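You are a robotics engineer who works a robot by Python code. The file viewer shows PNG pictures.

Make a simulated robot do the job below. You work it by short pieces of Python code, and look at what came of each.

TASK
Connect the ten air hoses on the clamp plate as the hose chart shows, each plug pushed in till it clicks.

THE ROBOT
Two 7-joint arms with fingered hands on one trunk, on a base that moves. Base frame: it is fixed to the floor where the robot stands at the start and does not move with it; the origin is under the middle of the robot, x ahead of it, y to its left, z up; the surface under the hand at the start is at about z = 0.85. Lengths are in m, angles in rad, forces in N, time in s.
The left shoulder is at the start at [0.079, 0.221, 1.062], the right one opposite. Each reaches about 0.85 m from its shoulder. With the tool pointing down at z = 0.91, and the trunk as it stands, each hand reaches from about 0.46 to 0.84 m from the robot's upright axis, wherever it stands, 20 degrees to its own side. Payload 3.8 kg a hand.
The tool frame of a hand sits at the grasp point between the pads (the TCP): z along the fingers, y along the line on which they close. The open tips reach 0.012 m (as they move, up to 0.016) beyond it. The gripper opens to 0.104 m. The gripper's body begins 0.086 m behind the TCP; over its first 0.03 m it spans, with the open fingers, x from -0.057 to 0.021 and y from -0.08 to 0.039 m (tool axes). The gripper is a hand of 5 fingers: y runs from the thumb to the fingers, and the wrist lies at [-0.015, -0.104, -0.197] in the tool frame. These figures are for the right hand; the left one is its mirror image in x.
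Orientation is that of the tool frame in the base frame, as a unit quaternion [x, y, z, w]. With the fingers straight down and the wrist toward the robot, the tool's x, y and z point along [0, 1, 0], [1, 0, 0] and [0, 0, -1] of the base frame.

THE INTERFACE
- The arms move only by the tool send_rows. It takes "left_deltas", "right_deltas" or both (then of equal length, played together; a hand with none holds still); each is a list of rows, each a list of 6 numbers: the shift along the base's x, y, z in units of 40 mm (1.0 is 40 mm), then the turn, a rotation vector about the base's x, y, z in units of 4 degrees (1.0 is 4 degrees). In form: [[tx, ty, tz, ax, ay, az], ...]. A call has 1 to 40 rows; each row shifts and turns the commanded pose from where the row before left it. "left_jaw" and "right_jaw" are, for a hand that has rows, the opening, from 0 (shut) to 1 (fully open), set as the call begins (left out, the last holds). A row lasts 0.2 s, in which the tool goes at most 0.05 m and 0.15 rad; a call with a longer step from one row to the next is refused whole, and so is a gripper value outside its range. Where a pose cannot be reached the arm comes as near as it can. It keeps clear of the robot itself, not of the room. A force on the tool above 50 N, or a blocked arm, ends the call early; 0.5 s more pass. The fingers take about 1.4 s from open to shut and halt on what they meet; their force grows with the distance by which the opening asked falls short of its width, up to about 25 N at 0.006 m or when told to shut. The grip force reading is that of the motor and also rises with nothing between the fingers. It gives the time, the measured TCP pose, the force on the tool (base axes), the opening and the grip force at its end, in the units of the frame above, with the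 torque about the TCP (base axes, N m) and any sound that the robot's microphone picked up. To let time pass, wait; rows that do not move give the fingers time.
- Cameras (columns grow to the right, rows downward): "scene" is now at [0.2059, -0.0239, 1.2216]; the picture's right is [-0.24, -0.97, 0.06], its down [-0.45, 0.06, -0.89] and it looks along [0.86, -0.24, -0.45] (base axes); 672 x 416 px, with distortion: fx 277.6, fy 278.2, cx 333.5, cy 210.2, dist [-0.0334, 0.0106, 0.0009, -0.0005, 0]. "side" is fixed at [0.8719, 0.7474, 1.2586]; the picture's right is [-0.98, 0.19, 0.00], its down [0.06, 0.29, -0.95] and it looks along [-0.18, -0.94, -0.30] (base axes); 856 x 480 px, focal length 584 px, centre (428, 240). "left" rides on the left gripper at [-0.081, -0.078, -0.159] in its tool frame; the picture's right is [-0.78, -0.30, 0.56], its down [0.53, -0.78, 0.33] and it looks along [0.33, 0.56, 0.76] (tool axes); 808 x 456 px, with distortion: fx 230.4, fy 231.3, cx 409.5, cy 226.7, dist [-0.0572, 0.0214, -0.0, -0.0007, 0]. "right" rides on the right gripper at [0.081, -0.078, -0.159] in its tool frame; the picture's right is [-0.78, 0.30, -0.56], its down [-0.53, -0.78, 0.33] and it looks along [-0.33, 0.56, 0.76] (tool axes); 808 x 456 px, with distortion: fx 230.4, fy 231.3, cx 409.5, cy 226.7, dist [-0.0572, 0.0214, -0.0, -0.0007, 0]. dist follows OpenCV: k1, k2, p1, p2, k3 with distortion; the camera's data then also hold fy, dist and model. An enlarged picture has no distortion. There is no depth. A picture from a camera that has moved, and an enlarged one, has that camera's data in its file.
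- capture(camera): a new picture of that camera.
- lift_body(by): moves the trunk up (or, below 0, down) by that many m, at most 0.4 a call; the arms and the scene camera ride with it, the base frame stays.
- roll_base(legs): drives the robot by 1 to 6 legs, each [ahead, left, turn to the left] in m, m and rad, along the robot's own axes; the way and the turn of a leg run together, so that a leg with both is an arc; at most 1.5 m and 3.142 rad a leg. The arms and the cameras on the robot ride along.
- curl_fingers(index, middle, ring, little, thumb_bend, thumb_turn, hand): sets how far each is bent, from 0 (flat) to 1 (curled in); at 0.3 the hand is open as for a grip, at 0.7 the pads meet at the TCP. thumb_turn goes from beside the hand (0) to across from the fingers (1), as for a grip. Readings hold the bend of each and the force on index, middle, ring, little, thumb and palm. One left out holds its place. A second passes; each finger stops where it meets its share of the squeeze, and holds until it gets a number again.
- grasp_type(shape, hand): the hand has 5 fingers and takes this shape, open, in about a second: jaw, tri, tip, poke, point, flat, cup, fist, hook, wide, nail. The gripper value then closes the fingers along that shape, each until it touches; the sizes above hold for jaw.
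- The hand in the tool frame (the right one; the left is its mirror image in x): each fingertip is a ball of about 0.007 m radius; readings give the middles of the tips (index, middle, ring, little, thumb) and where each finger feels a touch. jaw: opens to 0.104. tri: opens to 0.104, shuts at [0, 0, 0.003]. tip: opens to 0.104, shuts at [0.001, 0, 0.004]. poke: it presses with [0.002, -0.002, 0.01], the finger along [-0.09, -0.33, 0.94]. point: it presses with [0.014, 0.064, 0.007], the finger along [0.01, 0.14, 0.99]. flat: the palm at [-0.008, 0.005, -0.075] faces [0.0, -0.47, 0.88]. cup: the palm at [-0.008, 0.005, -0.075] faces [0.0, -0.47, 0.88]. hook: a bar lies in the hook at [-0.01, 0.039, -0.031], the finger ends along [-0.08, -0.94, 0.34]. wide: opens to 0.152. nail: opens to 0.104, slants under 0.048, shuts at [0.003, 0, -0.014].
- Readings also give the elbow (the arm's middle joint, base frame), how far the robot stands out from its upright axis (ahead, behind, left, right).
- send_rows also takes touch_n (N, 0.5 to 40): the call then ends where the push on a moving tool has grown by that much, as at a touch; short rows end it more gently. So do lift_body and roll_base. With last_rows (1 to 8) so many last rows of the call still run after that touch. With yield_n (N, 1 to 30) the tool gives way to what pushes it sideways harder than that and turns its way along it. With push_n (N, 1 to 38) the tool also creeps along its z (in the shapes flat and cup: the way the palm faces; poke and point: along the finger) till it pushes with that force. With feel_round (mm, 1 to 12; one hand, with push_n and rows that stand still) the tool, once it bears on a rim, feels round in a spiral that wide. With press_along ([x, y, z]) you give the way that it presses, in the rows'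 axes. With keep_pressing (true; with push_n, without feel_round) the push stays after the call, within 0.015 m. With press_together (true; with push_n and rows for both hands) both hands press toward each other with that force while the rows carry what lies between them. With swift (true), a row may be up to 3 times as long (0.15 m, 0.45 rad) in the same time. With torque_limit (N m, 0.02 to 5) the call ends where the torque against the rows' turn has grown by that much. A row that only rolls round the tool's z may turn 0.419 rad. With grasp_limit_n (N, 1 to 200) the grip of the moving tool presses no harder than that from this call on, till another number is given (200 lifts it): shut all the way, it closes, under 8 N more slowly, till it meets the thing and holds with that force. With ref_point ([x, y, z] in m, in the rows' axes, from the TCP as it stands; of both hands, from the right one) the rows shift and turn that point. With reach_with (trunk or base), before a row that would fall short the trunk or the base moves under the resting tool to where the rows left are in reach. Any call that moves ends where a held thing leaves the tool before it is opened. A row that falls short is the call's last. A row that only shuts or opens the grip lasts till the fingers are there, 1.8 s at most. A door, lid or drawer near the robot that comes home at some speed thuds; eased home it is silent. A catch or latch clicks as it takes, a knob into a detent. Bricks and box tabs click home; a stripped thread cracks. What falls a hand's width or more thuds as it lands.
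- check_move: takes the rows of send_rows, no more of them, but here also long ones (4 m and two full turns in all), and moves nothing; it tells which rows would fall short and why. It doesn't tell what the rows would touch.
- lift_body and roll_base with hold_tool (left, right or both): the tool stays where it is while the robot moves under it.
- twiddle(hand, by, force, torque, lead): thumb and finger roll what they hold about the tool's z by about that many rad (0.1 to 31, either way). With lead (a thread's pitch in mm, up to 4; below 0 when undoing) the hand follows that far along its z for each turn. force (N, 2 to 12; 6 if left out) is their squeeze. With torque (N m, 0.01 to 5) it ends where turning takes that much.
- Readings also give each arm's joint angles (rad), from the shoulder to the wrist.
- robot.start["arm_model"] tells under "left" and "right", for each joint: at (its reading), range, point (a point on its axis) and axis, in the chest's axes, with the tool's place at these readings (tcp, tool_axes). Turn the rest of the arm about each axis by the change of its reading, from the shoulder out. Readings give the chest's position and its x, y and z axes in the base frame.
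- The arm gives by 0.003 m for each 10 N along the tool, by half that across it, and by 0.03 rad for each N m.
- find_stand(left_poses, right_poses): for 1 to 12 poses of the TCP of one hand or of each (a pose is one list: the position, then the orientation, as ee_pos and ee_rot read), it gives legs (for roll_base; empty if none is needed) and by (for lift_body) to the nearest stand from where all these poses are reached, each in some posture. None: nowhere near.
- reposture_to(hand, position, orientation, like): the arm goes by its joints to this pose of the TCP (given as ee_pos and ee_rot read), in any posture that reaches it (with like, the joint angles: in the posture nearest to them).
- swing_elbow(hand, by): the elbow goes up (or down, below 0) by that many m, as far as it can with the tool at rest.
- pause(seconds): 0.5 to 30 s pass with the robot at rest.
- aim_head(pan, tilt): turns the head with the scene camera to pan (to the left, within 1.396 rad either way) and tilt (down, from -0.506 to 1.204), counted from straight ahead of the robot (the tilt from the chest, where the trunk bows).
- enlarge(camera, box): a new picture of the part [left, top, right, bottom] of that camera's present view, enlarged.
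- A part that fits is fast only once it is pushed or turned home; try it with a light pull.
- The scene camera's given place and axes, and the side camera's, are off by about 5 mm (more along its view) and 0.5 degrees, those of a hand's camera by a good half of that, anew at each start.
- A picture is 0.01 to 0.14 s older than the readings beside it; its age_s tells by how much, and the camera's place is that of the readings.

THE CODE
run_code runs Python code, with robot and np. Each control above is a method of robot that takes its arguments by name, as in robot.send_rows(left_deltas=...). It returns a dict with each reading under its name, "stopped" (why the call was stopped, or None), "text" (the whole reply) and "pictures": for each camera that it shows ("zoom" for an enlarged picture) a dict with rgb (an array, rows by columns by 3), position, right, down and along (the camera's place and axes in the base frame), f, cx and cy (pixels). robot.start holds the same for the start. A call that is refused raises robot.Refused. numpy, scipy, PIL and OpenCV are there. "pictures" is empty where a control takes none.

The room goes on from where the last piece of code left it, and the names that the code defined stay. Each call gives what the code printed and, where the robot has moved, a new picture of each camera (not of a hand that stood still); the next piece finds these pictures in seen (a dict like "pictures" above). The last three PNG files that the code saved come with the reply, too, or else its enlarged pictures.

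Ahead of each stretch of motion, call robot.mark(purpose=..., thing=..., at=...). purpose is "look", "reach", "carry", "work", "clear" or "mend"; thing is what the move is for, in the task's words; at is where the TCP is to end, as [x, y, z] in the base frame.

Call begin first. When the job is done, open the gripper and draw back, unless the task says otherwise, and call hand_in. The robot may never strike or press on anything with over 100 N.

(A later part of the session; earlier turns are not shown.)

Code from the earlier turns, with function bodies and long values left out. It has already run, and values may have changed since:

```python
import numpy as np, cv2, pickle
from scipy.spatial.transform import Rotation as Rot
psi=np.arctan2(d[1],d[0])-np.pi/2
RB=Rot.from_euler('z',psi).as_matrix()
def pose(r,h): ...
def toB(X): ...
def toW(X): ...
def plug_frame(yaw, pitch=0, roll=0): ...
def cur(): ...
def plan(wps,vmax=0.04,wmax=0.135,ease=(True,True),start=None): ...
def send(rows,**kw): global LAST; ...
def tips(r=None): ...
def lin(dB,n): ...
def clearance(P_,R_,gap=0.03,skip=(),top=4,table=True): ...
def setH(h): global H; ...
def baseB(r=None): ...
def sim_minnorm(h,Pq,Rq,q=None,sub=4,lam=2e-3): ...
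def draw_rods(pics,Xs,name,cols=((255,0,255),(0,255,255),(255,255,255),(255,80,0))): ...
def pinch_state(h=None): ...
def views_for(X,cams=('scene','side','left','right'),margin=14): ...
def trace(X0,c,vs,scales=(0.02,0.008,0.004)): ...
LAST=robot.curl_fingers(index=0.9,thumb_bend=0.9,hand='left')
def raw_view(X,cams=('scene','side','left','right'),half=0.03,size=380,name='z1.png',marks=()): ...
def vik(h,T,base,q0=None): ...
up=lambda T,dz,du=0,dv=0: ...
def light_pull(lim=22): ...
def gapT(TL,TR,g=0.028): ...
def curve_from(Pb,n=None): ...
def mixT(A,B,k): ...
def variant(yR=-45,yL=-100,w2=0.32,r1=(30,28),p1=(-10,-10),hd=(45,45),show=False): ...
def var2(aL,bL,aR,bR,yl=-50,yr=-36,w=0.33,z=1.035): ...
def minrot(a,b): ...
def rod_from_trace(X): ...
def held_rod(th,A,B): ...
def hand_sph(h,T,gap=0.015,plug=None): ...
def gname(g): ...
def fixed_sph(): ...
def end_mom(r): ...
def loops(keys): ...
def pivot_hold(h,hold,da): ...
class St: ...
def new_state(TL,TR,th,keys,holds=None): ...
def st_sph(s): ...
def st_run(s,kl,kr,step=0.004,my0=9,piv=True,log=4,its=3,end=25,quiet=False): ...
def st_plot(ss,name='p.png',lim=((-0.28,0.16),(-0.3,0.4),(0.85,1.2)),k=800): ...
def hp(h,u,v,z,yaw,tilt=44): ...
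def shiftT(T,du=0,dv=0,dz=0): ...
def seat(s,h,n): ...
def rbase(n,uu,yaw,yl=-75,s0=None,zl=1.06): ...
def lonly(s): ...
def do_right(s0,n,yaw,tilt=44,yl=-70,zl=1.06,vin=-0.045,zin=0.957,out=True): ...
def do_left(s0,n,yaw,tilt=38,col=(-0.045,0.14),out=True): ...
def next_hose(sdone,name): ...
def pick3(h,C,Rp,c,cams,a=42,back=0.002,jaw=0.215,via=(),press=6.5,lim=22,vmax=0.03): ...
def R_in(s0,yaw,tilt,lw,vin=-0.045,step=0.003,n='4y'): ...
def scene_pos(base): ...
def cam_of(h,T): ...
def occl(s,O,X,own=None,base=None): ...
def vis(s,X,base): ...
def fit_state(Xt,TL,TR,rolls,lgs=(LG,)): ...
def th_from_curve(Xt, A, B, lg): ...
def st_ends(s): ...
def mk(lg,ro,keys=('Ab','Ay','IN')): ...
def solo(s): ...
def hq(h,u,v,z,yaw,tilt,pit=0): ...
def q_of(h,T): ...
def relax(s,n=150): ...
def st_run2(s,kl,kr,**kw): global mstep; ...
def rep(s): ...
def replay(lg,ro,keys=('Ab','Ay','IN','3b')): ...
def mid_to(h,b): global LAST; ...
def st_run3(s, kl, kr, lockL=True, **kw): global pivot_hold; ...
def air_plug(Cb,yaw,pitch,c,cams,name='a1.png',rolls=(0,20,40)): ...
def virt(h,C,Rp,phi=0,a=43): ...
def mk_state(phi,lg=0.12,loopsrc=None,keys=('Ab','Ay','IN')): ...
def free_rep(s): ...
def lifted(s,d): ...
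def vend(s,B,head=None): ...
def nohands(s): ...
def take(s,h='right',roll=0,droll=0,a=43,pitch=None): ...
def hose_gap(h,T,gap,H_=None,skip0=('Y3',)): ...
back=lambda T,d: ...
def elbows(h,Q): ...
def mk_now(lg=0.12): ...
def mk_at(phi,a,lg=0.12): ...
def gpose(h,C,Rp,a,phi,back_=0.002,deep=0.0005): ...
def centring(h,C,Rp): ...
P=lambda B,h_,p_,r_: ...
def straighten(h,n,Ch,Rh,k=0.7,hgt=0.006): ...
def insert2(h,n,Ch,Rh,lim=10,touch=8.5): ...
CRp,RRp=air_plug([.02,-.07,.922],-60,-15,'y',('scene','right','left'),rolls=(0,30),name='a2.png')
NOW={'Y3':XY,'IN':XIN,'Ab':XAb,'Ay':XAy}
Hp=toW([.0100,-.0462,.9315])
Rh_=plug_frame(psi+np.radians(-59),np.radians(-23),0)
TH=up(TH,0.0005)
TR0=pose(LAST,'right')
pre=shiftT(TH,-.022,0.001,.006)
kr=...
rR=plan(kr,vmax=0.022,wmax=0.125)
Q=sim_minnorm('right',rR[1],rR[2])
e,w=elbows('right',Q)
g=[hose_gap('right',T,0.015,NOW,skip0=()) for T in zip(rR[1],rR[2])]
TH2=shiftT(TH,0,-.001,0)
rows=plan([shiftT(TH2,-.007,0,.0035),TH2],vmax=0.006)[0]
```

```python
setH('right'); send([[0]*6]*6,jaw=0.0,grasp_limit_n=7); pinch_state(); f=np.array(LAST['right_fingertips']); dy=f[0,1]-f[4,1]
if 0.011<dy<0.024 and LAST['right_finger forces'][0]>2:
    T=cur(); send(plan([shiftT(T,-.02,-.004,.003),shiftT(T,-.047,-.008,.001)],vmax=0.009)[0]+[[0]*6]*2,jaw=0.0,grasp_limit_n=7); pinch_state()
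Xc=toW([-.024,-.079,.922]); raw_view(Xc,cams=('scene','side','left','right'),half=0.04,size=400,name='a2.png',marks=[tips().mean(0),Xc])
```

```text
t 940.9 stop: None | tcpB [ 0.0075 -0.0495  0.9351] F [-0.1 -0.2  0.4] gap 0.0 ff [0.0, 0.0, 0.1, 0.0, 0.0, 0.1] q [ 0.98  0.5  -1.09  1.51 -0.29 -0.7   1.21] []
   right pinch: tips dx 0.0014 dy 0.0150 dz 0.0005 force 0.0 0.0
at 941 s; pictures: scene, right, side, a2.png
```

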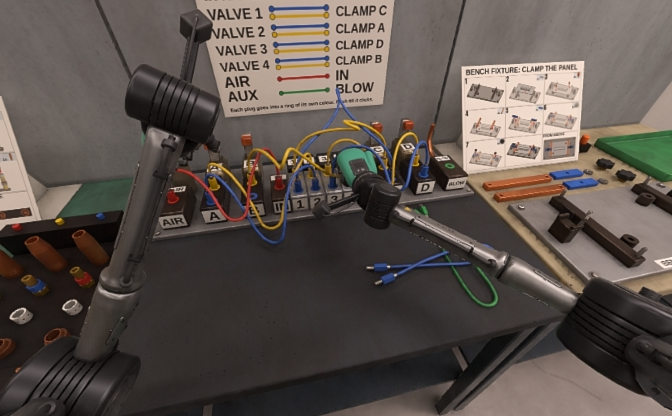

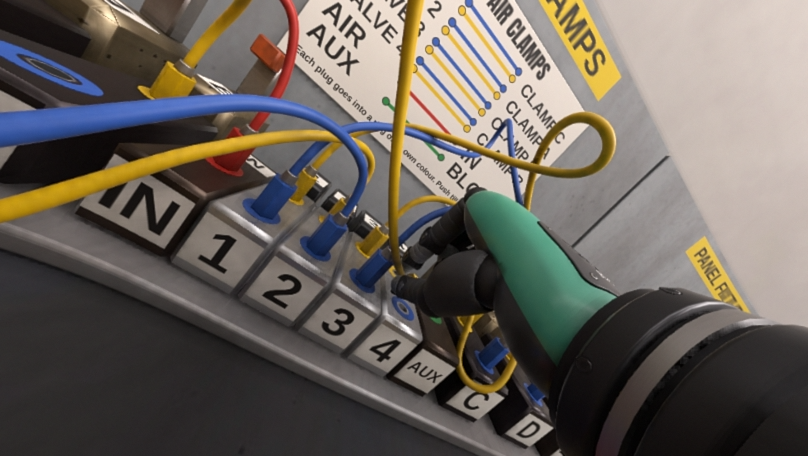

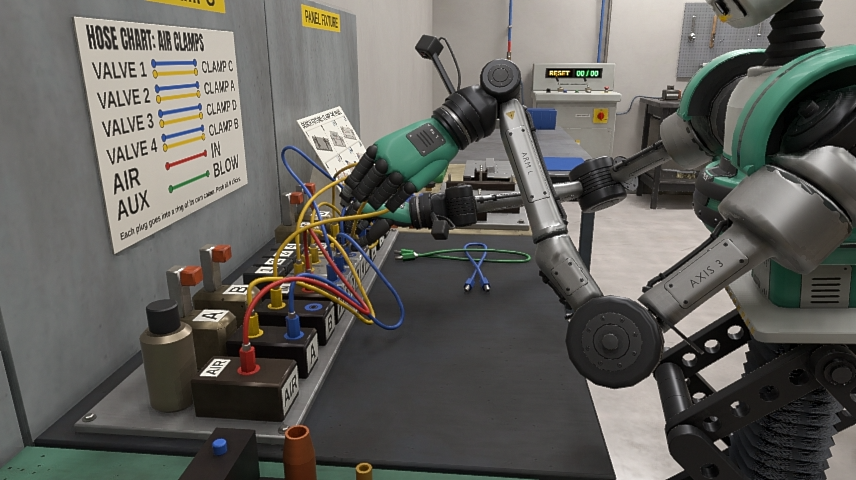

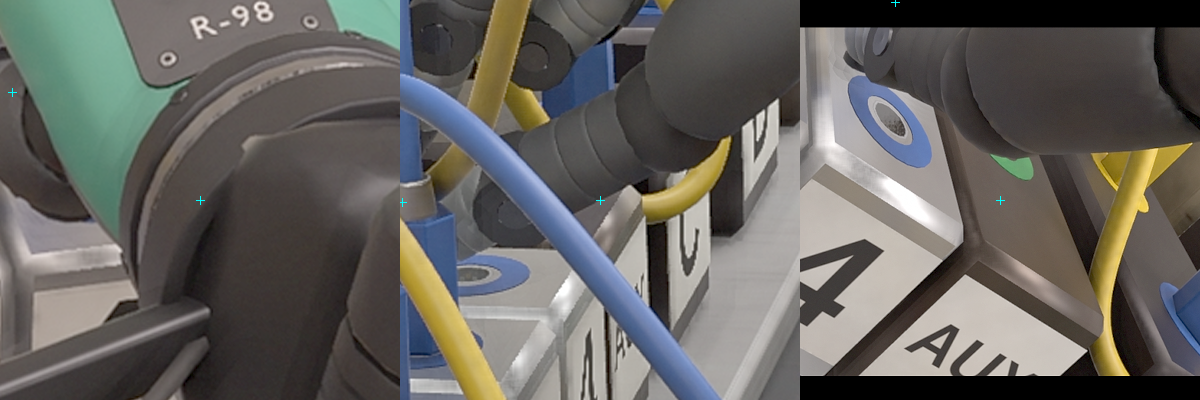

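```python
print(LAST['text']); raw_view(Hp,cams=('scene','side','left','right'),half=0.03,size=400,name='a2.png',marks=list(tips())+[tips().mean(0)])
```

```text
t: 940.9
left_ee_pos: [0.8234, 0.0126, 1.0885]
left_ee_rot: [0.318, 0.87, -0.128, 0.354]
left_wrist_force: [0.0, 1.2, 0.4]
left_mean force: [0.14, 0.09, 0.1]
left_ft_torque: [0.02, -0.02, -0.04]
left_finger_gap: 0.0245
left_grip_force: 0.0
left_shape: tip
left_bend: [0.6, 0.93, 0.95, 0.96, 0.61, 1.0]
left_finger forces: [0.1, 0.0, 0.0, 0.1, 0.0, 0.0]
left_fingertips: [[0.0, 0.0186, 0.004], [0.0091, -0.0038, -0.0476], [0.0249, -0.0065, -0.0549], [0.0363, -0.0079, -0.0609], [-0.0004, -0.0179, 0.0025]]
left_joint angles: [0.798, 0.223, -0.412, 2.059, -0.314, -1.972, 1.703]
left_elbow: [0.5646, 0.2271, 0.968]
right_ee_pos: [0.8342, -0.2678, 0.9351]
right_ee_rot: [0.721, 0.584, 0.194, 0.317]
right_wrist_force: [-0.9, -0.6, 1.1]
right_mean force: [-0.16, -0.18, 0.35]
right_ft_torque: [-0.02, -0.02, 0.03]
right_finger_gap: 0.0
right_grip_force: 7.5
right_shape: tip
right_bend: [0.67, 0.99, 1.0, 1.0, 0.7, 1.0]
right_finger forces: [0.0, 0.0, 0.1, 0.0, 0.0, 0.1]
right_fingertips: [[0.0026, 0.0052, 0.0041], [-0.0084, -0.0039, -0.0563], [-0.0251, -0.0054, -0.0634], [-0.0357, -0.0076, -0.0684], [0.0012, -0.0098, 0.0036]]
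right_joint angles: [0.984, 0.501, -1.094, 1.513, -0.291, -0.702, 1.208]
right_elbow: [0.3156, -0.3338, 1.0113]
right joints allow a turn about the tool's z of: [2.793, -5.76]
trunk travel left (down, up): [-0.25, 0.207]
robot x, y, heading: [0.2273, 0.0836, -0.438]
stands out: [0.715, 0.35, 0.355, 0.417]
chest position: [0.2287, 0.0808, 1.1775]
chest axes: [[0.8995, -0.4219, -0.1133], [0.4246, 0.9054, 0.0001], [0.1026, -0.0482, 0.9936]]
head pan, tilt: [-0.052, 0.599]
stops so far: 1, the hardest at 54 N
at 941 s; pictures: a2.png
```

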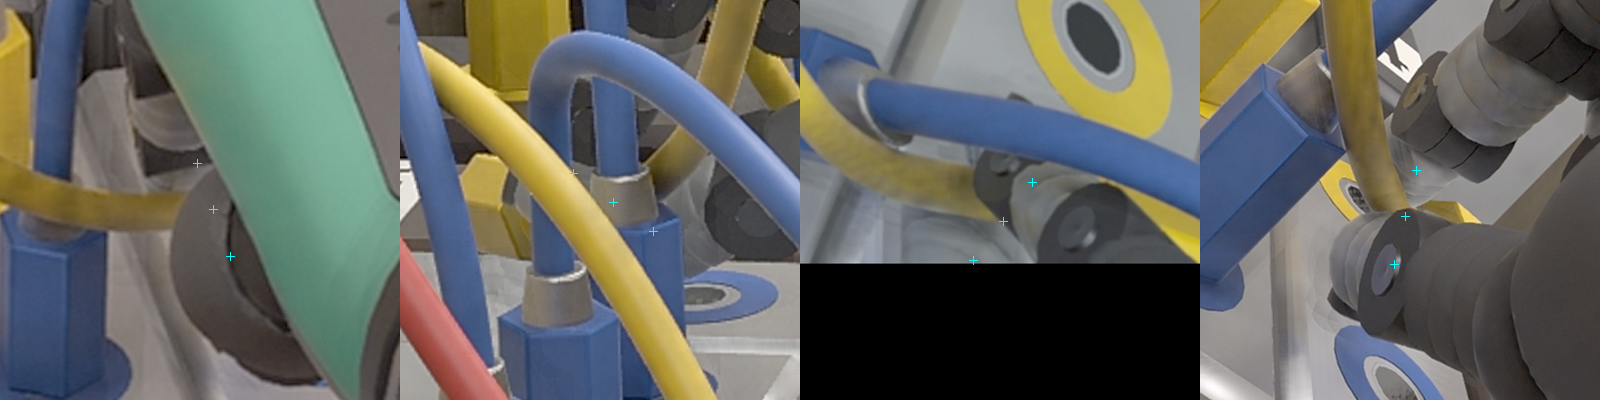

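```python
setH('right'); T=cur(); send(plan([shiftT(T,-.02,-.004,.003),shiftT(T,-.046,-.008,.001)],vmax=0.009)[0]+[[0]*6]*2,jaw=0.0,grasp_limit_n=7); pinch_state()
Xc=toW([-.024,-.079,.922]); raw_view(Xc,cams=('scene','side','left','right'),half=0.04,size=400,name='a2.png',marks=[tips().mean(0),Xc])
```

```text
t 942.9 stop: None | tcpB [-0.0387 -0.0563  0.9348] F [-0.3 -0.1 -0. ] gap 0.0 ff [0.0, 0.0, 0.0, 0.1, 0.0, 0.0] q [ 0.89  0.62 -1.07  1.73 -0.31 -0.78  1.21] []
   right pinch: tips dx 0.0014 dy 0.0150 dz 0.0005 force 0.0 0.0
at 943 s; pictures: scene, right, side, a2.png
```

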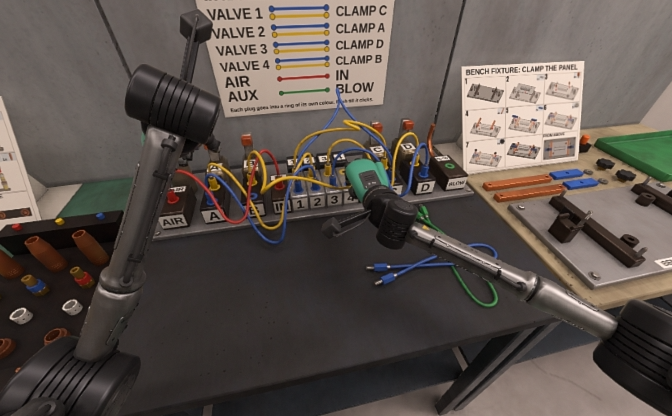

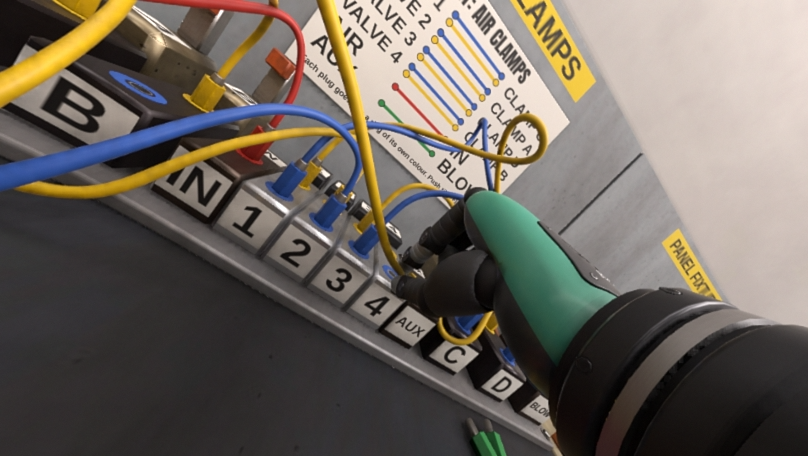

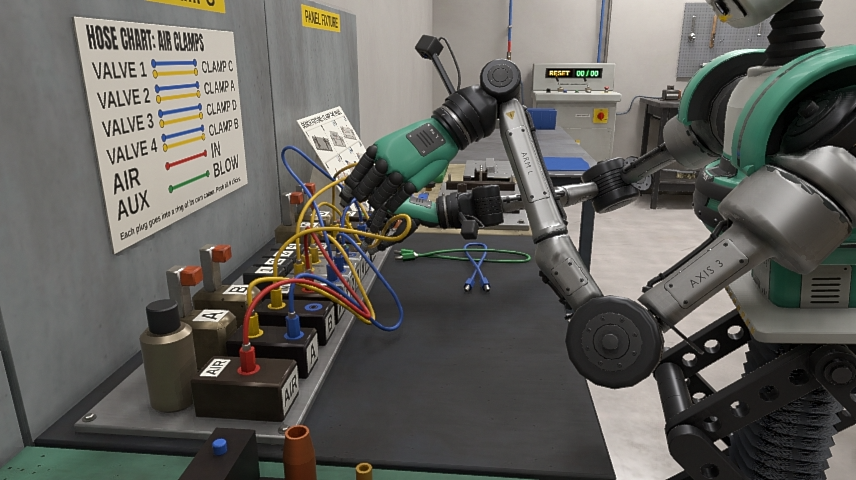

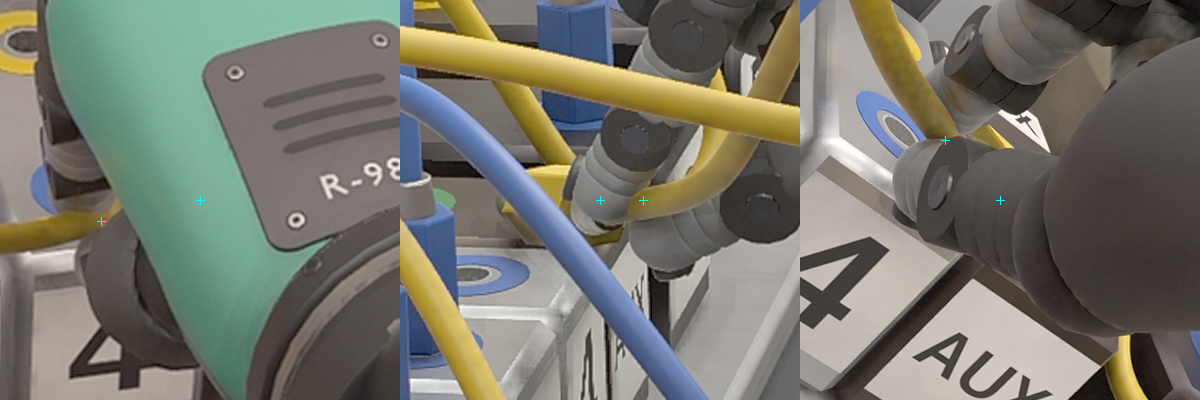

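```python
g=tips().mean(0); print(toB(g))
C2,R2=air_plug([-.017,-.076,.922],-48,-18,'y',('side','right'),rolls=(10,40))
raw_view(C2,cams=('side','right'),half=0.035,size=640,name='a2.png')
```

```text
[-0.0378 -0.0547  0.9303]
   [-0.0182 -0.0767  0.9216] yaw -49.7 pitch -17.3 roll 14.5 [19, 15] [ 0.  0. -0.  0.] 0.65
   [-0.018  -0.0747  0.9216] yaw -50.9 pitch -14.0 roll 28.0 [22, 14] [ 0.   0.1  0.1 -0.1] 0.66
at 943 s; pictures: a1.png, a2.png
```

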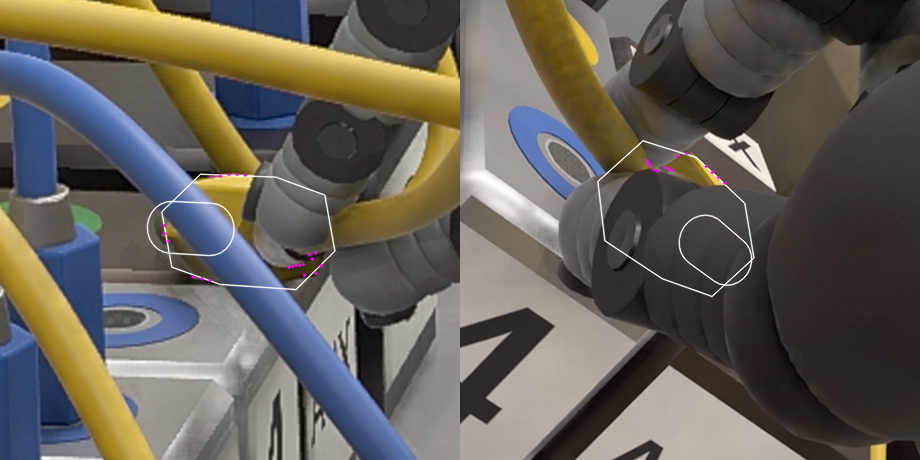

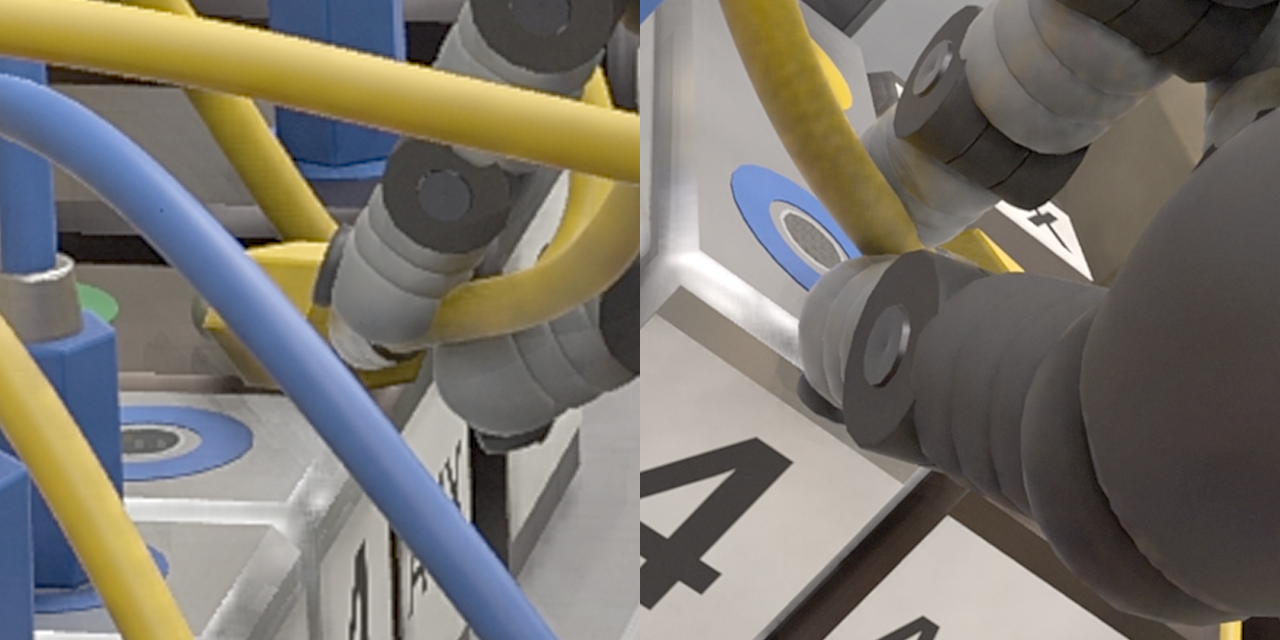

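```python
setH('right'); T=cur(); send(lin([-.005,-.001,-.0005],2)+[[0]*6],jaw=0.0,grasp_limit_n=7); send([[0]*6]*4,jaw=0.235)
C2,R2=air_plug(toB(C2)+[-.005,-.001,0],-52,-16,'y',('scene','side','right'),rolls=(10,40))
raw_view(C2,cams=('side','right'),half=0.035,size=640,name='a2.png')
```

```text
t 943.8 stop: None | tcpB [-0.0438 -0.0572  0.936 ] F [ 0.9 -0.5 -0.5] gap 0.0 ff [0.0, 0.1, 0.0, 0.1, 0.0, 0.0] q [ 0.9   0.64 -1.09  1.75 -0.31 -0.79  1.23] []
t 945.4 stop: None | tcpB [-0.0436 -0.0573  0.9357] F [-0.   0.1 -0. ] gap 0.027 ff [0.0, 0.0, 0.0, 0.0, 0.0, 0.1] q [ 0.9   0.64 -1.09  1.75 -0.31 -0.79  1.23] []
   [-0.0236 -0.0801  0.9256] yaw -125.2 pitch -32.7 roll 24.4 [3, 16, 9] [ 0.  -0.   0.  -0.  -0.1  0. ] 0.69
   [-0.0245 -0.0798  0.9272] yaw -62.0 pitch 36.0 roll 162.3 [13, 32, 12] [ 0.   0.   0.   0.2  0.2 -0.1] 0.9
at 945 s; pictures: scene, right, side, a1.png, a2.png
```

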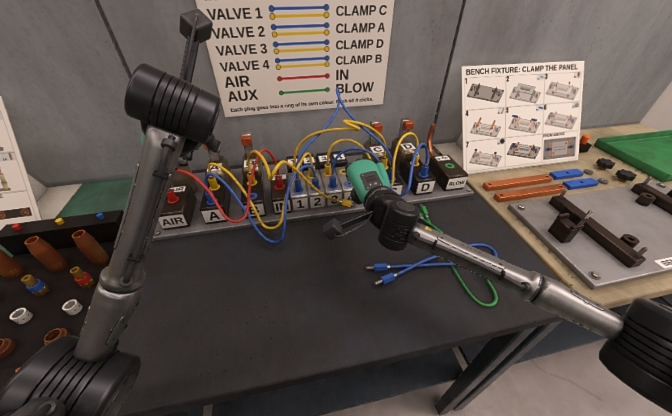

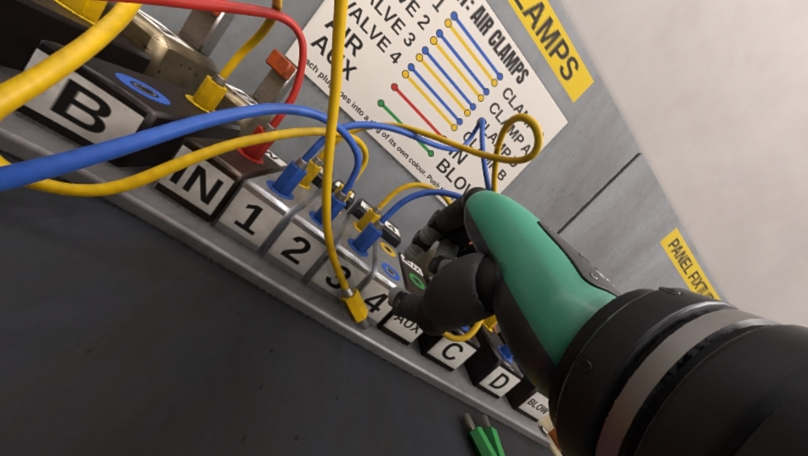

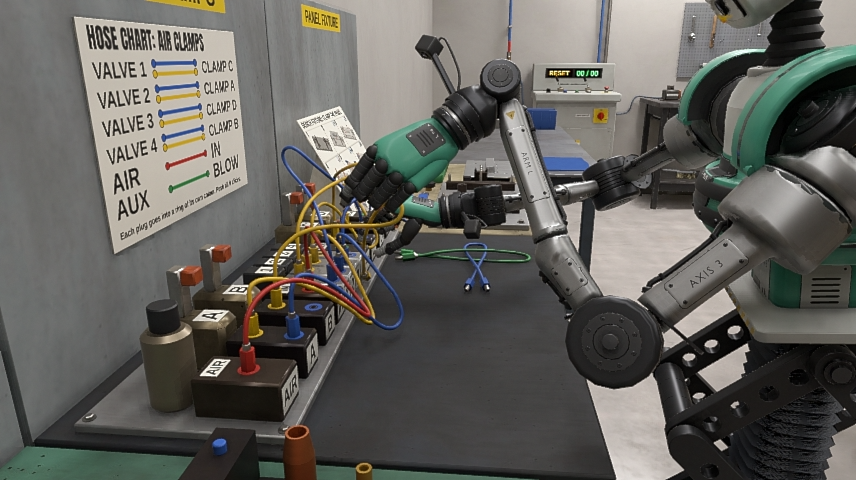

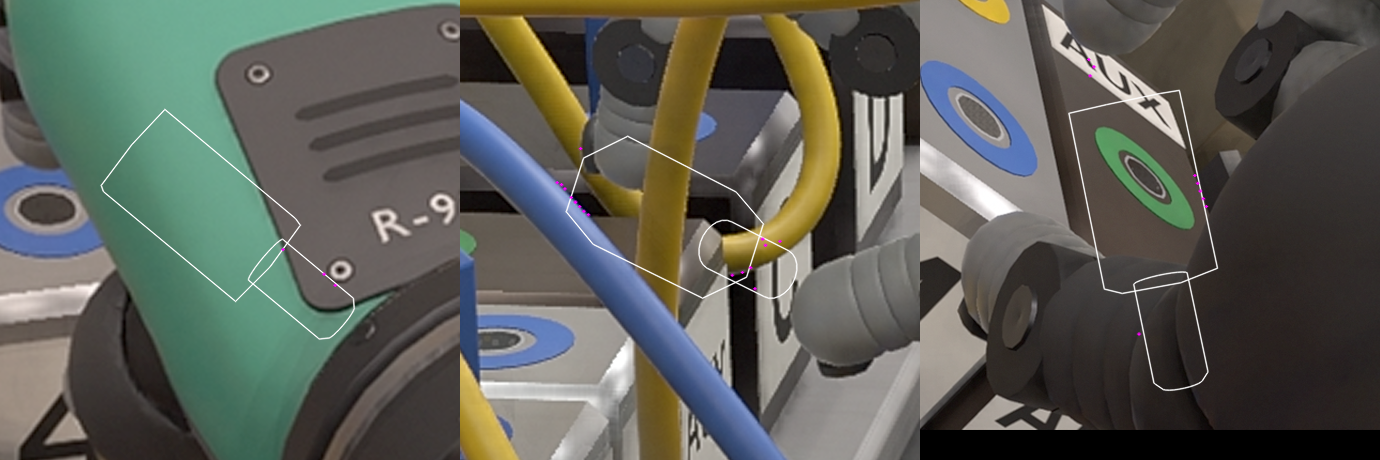

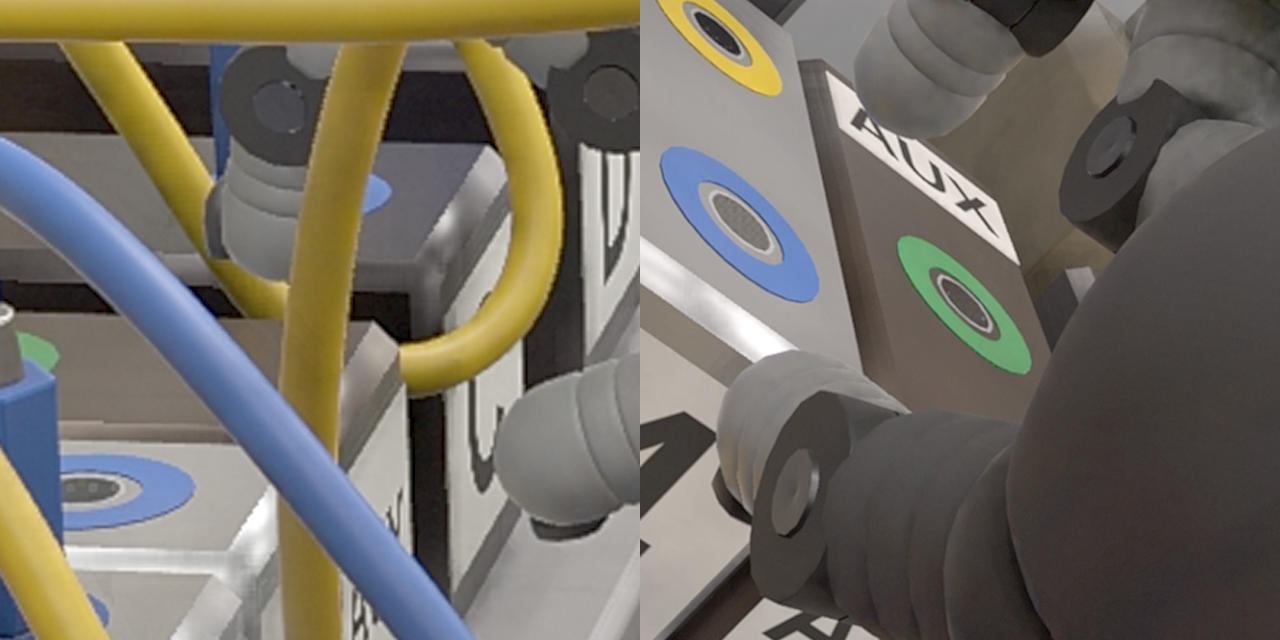

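```python
X0_=toW([-.04,-.045,.875]); raw_view(X0_,cams=('scene','side','left','right'),half=0.04,size=400,name='a2.png',marks=[X0_])
```

```text
at 945 s; pictures: a2.png
```

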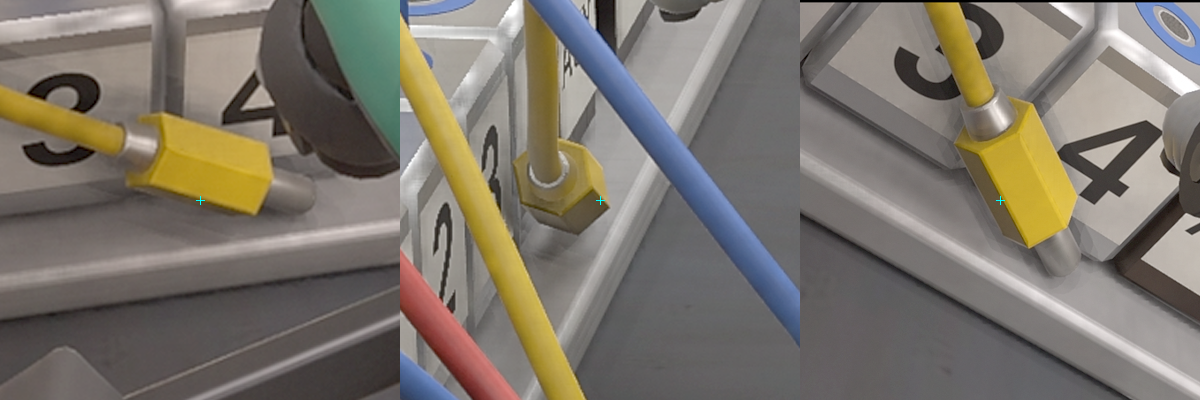

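```python
CRp,RRp=air_plug([-.033,-.046,.879],-88,-30,'y',('scene','side','right'),rolls=(0,20,40),name='a2.png')
B_=toB(CRp-RRp[:,2]*0.013)
gY=curve_from([[.055,.172,.937],[.051,.165,.984],[.023,.147,1.018],[-.017,.126,1.027],[-.061,.11,1.025],[-.11,.10,1.02],[-.125,.075,1.035],[-.085,.055,1.015],[-.055,.035,.975],[-.04,.01,.93],[-.034,-.015,.90],B_],n=45)
vs=views_for(np.vstack([gY]),cams=('scene','side','left','right'))
XY=trace(gY,'y',vs); draw_rods(vs,[XY],'a1.png'); NOW['Y3']=XY; print(toB(XY)[::4].round(3).tolist()); print(toB(XY)[-7:].round(4).tolist())
```

```text
[-0.0317 -0.0466  0.8772] yaw -86.2 pitch -30.1 roll 19.5 [52, 35, 74] [-0.3  0.1  0.2 -0.2  0.   0.1] 0.47
   [-0.0317 -0.0466  0.8772] yaw -86.3 pitch -30.2 roll 19.3 [51, 32, 73] [-0.2  0.1  0.2 -0.1  0.   0.1] 0.47
   [-0.0317 -0.0466  0.8772] yaw -86.2 pitch -30.2 roll 19.5 [52, 36, 74] [-0.3  0.1  0.2 -0.2  0.   0.1] 0.48
length 0.502
[[0.055, 0.172, 0.937], [0.052, 0.165, 0.98], [0.026, 0.149, 1.012], [-0.015, 0.133, 1.022], [-0.058, 0.12, 1.022], [-0.104, 0.119, 1.023], [-0.118, 0.099, 1.054], [-0.081, 0.08, 1.033], [-0.058, 0.058, 0.995], [-0.047, 0.034, 0.953], [-0.039, 0.004, 0.914], [-0.032, -0.035, 0.884]]
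[[-0.0432, 0.0201, 0.932], [-0.0413, 0.0123, 0.9225], [-0.0394, 0.0039, 0.9135], [-0.0376, -0.0051, 0.9051], [-0.0359, -0.0147, 0.8974], [-0.0341, -0.0249, 0.8902], [-0.0324, -0.0354, 0.8837]]
at 945 s; pictures: a2.png, a1.png
```

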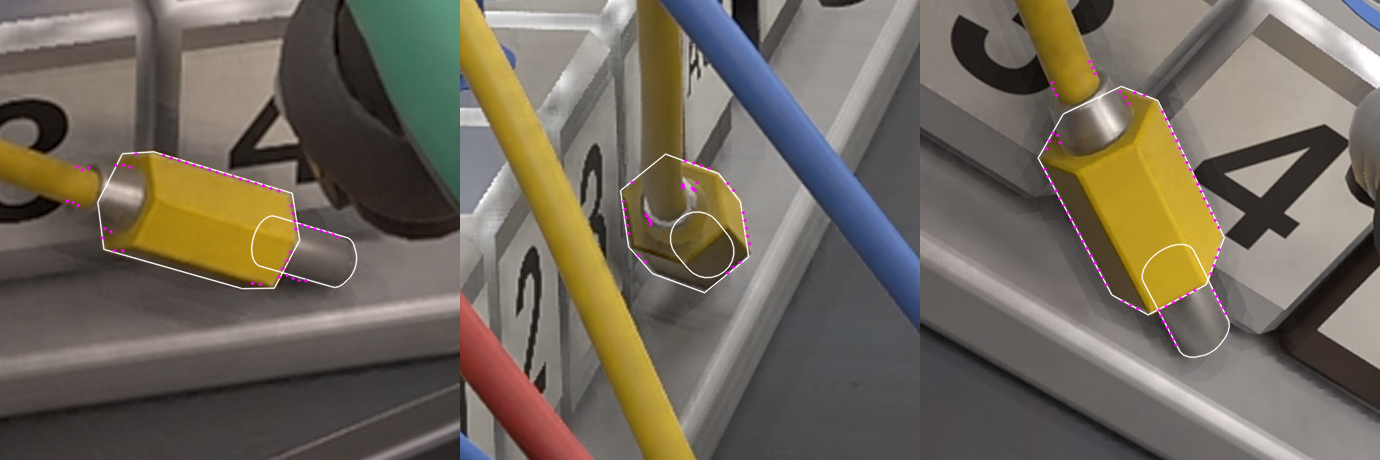

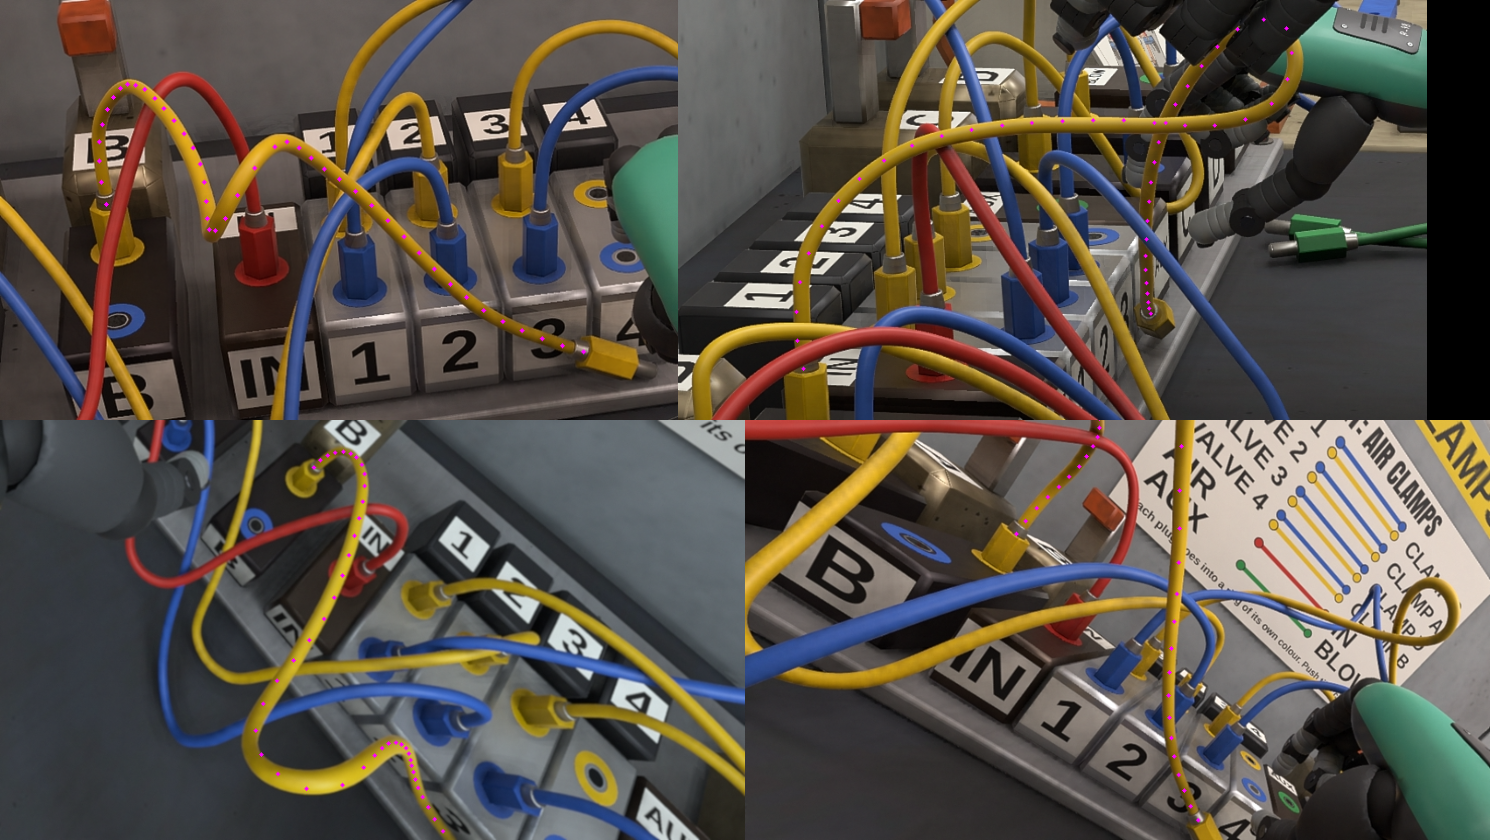

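```python
Hp=toW([-.0402,.0075,.9173]); Rh_=plug_frame(psi+np.radians(-77),np.radians(-45),0)
TR0=pose(LAST,'right')
for phi,a in ((40,60),(50,65),(50,75),(35,75)):
    T=gpose('right',Hp,Rh_,a,phi,0.0,0.0); setH('right'); print(phi,a,clearance(*T,0.016,top=2),hose_gap('right',T,0.016,NOW,skip0=()),vik('right',T,baseB())[0].round(2),'turn %.0f'%np.degrees(Rot.from_matrix(T[1]@TR0[1].T).magnitude()),gapT(pose(LAST,'left'),T,0.015))
```

```text
40 60 [(0.0056, 'valves', 'idxT'), (0.0139, 'plug2b', 'idxT')] {'Y3': (4, 'Ridx'), 'IN': (105, 'Ridx'), 'Ab': (23, 'Ridx'), 'Ay': (59, 'Ridx'), '3b': (20, 'Rmid'), '3y': (74, 'Ridx'), '1y': (51, 'RpalmI')} [ 0.82  0.4  -0.91  1.66 -0.05 -0.94  1.29] turn 30 (0.13, 'wristT', 'camE')
50 65 [(0.0073, 'valves', 'idxT'), (0.016, 'plug2b', 'idxT')] {'Y3': (4, 'Ridx'), 'IN': (107, 'Ridx'), 'Ab': (25, 'Ridx'), 'Ay': (65, 'Ridx'), '3b': (25, 'Ridx'), '3y': (77, 'Ridx'), '1y': (62, 'Ridx')} [ 0.67  0.34 -0.82  1.67 -0.36 -0.84  1.48] turn 34 (0.141, 'wristT', 'camE')
50 75 [(0.0073, 'valves', 'idxT'), (0.0159, 'plug2b', 'idxT')] {'Y3': (4, 'Ridx'), 'IN': (107, 'Ridx'), 'Ab': (25, 'Ridx'), 'Ay': (68, 'Ridx'), '3b': (25, 'Ridx'), '3y': (77, 'Ridx'), '1y': (67, 'Ridx')} [ 0.59  0.36 -0.74  1.66 -0.34 -0.61  1.52] turn 40 (0.167, 'wristT', 'camE')
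35 75 [(0.0048, 'valves', 'idxT'), (0.0091, 'plug3b', 'mid2')] {'Y3': (4, 'Ridx'), 'IN': (104, 'Ridx'), 'Ab': (22, 'Ridx'), 'Ay': (64, 'Ridx'), '3b': (15, 'Rmid'), '3y': (69, 'Rmid'), '1y': (53, 'Ridx')} [ 0.81  0.5  -0.88  1.62  0.26 -0.62  1.21] turn 40 (0.17, 'wristT', 'camE')
at 945 s; pictures: none, as the robot has not moved
```

```python
TH=gpose('right',Hp,Rh_,63,45,0.0,0.0); d=Rh_[:,2]; n_=TH[1][:,2]-d*(TH[1][:,2]@d); n_/=np.linalg.norm(n_)
pre=(TH[0]-n_*0.018,TH[1]); setH('right')
rR=plan([shiftT(mixT(TR0,pre,0.5),-.012,-.008,.008),pre,TH],vmax=0.012,wmax=0.11); g=[hose_gap('right',T,0.016,NOW,skip0=()) for T in zip(rR[1],rR[2])]
for k in ('Y3','3b','Ab'): print('   ',k,[x[k][0] for x in g])
cl=[clearance(*T,0.016,top=1)[0][0] for T in zip(rR[1],rR[2])]; print(cl)
if min(x['Y3'][0] for x in g)>=2 and min(cl)>0.004:
    robot.mark(purpose='mend',thing='yellow hose valve 4 - clamp B: bring its free plug to the open bench',at=[float(x) for x in TH[0]])
    send(rR[0]+[[0]*6]*2,jaw=0.155); print((cur()[0]-TH[0])@RB)
    raw_view(Hp,cams=('scene','side','left','right'),half=0.03,size=400,name='a2.png',marks=list(tips())+[tips().mean(0)])
```

```text
Y3 [40, 42, 42, 39, 32, 24, 16, 8, 4, 4]
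    3b [10, 12, 17, 21, 28, 32, 30, 28, 26, 24]
    Ab [71, 71, 69, 65, 57, 48, 40, 33, 27, 24]
[0.0267, 0.0304, 0.0326, 0.0317, 0.0291, 0.0264, 0.0211, 0.0147, 0.0092, 0.0064]
t 947.9 stop: None | tcpB [-0.043   0.0063  0.919 ] F [-0.1 -0.4 -0.1] gap 0.0153 ff [0.0, 0.1, 0.0, 0.1, 0.0, 0.0] q [ 0.82  0.44 -0.97  1.68 -0.18 -0.89  1.5 ] []
[-0.0007  0.     -0.0009]
at 948 s; pictures: scene, right, side, a2.png
```

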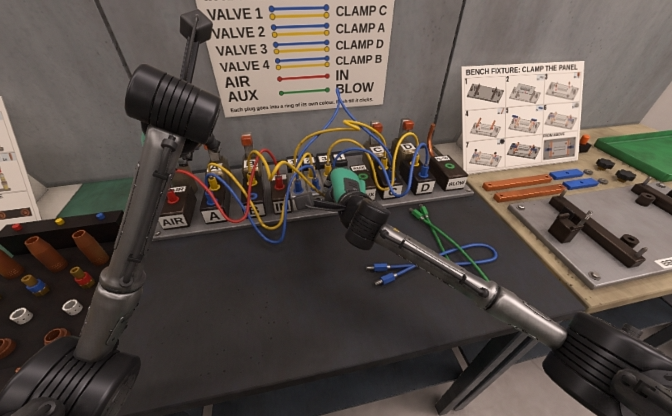

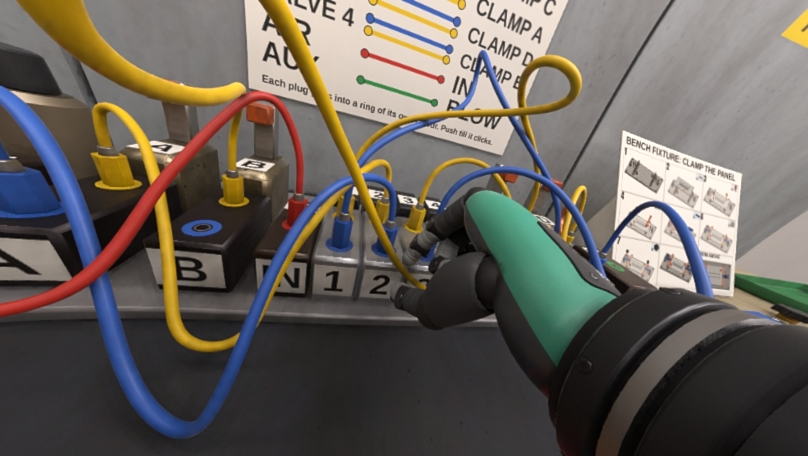

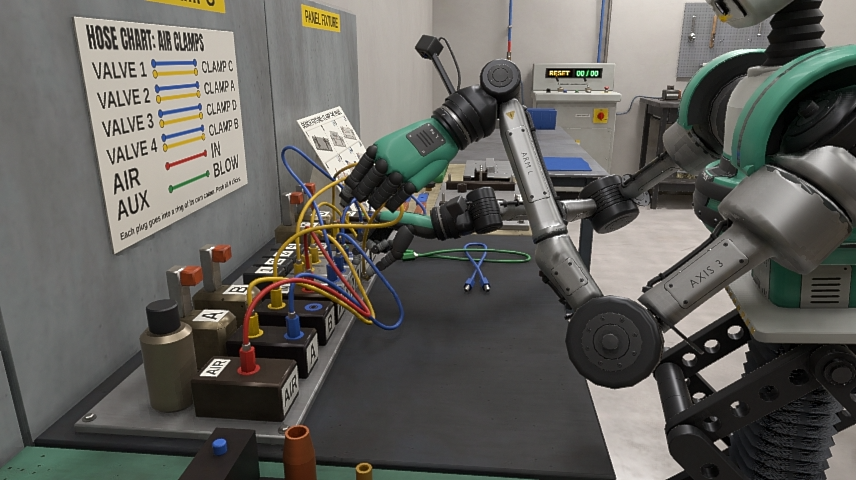

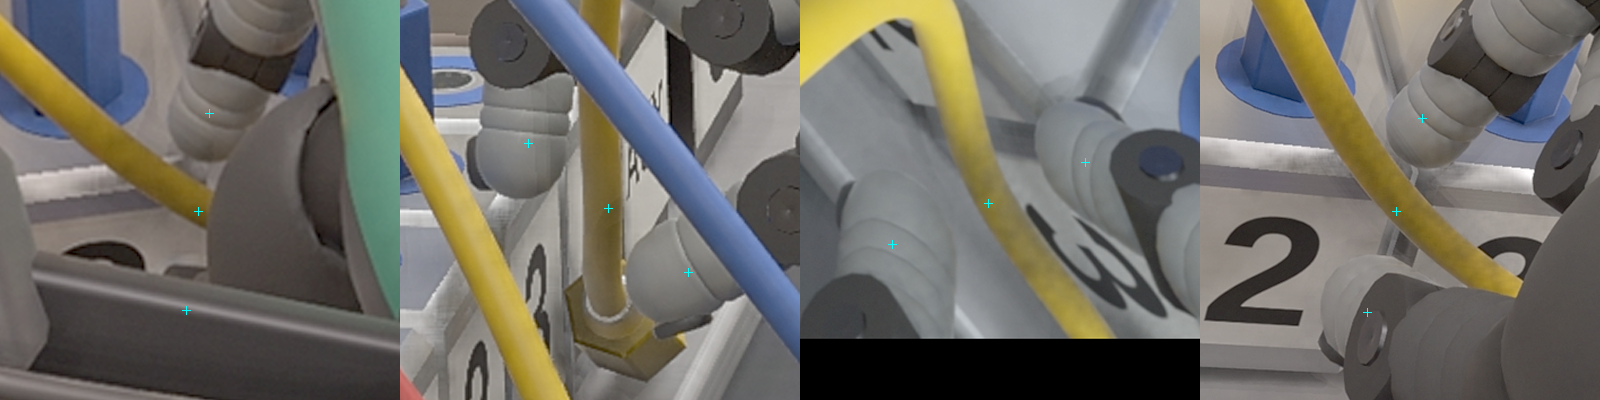

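```python
setH('right'); send([[0]*6]*5,jaw=0.0,grasp_limit_n=7); pinch_state(); f=np.array(LAST['right_fingertips']); dy=f[0,1]-f[4,1]
if 0.012<dy<0.02:
    T=cur(); send(plan([shiftT(T,-.025,.001,.004),shiftT(T,-.06,.003,-.009)],vmax=0.011)[0]+[[0]*6]*2,jaw=0.0,grasp_limit_n=7); pinch_state()
Xc=toW([-.09,-.043,.867]); raw_view(Xc,cams=('scene','side','left','right'),half=0.05,size=400,name='a2.png',marks=[tips().mean(0),Xc])
```

```text
t 949.8 stop: None | tcpB [-0.0432  0.0062  0.9189] F [-0.1 -0.1 -0.1] gap 0.0 ff [0.0, 0.0, 0.0, 0.0, 0.0, 0.0] q [ 0.82  0.44 -0.97  1.68 -0.18 -0.89  1.5 ] []
   right pinch: tips dx 0.0006 dy 0.0168 dz 0.0004 force 0.0 0.0
t 952.1 stop: None | tcpB [-0.1037  0.0087  0.9112] F [-0.1  0.   0.1] gap 0.0 ff [0.0, 0.1, 0.0, 0.0, 0.0, 0.1] q [ 0.69  0.54 -0.98  1.91 -0.26 -0.99  1.54] []
   right pinch: tips dx 0.0006 dy 0.0168 dz 0.0004 force 0.0 0.0
at 953 s; pictures: scene, right, side, a2.png
```

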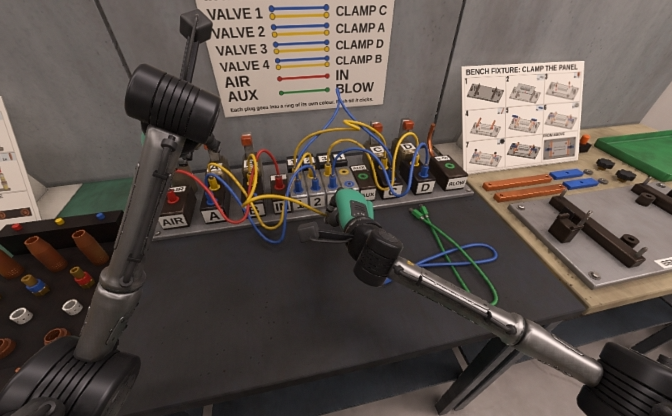

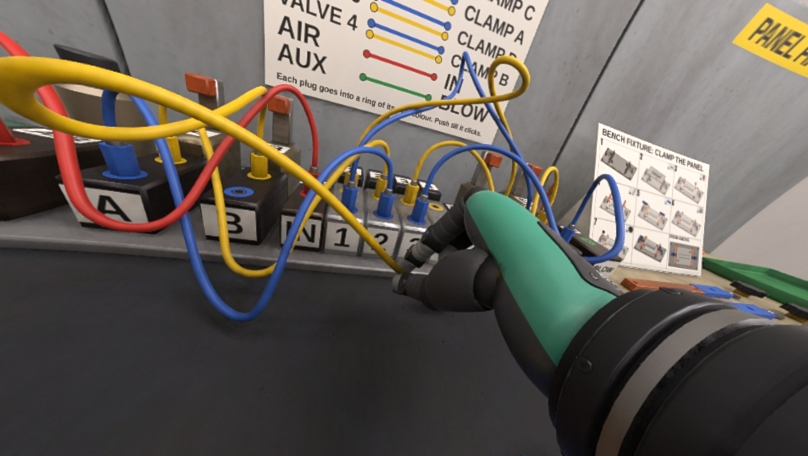

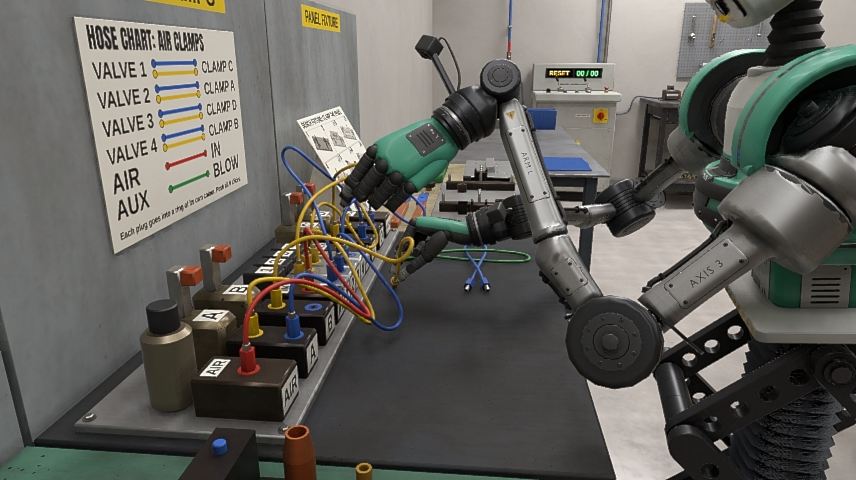

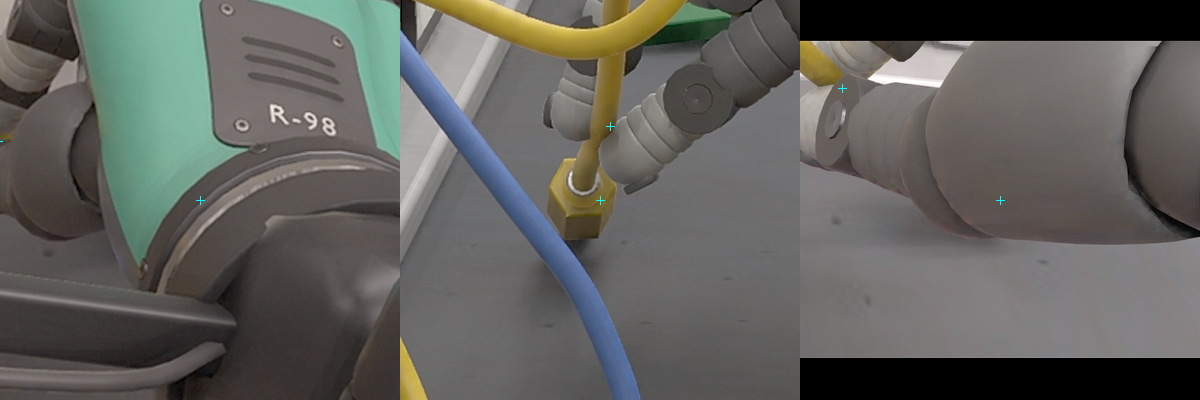

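```python
setH('right'); send(lin([0,0,-.003],1)+[[0]*6],jaw=0.0,grasp_limit_n=7); send([[0]*6]*3,jaw=0.2)
T=cur(); send(plan([shiftT((T[0]-n_*0.02,T[1]),-.005,-.012,.0)],vmax=0.012)[0]+[[0]*6]*3)
raw_view(Xc,cams=('scene','side','left','right'),half=0.06,size=400,name='a2.png',marks=[tips().mean(0),Xc])
```

```text
t 953.2 stop: None | tcpB [-0.1024  0.0094  0.9083] F [ 0.5  0.5 -0.4] gap 0.0 ff [0.0, 0.1, 0.1, 0.0, 0.1, 0.0] q [ 0.69  0.54 -0.98  1.9  -0.27 -0.98  1.55] []
t 954.8 stop: None | tcpB [-0.1025  0.0096  0.9085] F [ 0.  -0.1 -0.2] gap 0.0213 ff [0.0, 0.0, 0.0, 0.0, 0.0, 0.0] q [ 0.69  0.54 -0.98  1.9  -0.27 -0.98  1.55] []
t 956.5 stop: None | tcpB [-0.1184 -0.0154  0.9187] F [ 0.  -0.4  0.4] gap 0.0213 ff [0.1, 0.0, 0.0, 0.1, 0.0, 0.0] q [ 0.65  0.64 -0.94  2.   -0.23 -0.98  1.54] []
at 957 s; pictures: scene, right, side, a2.png
```

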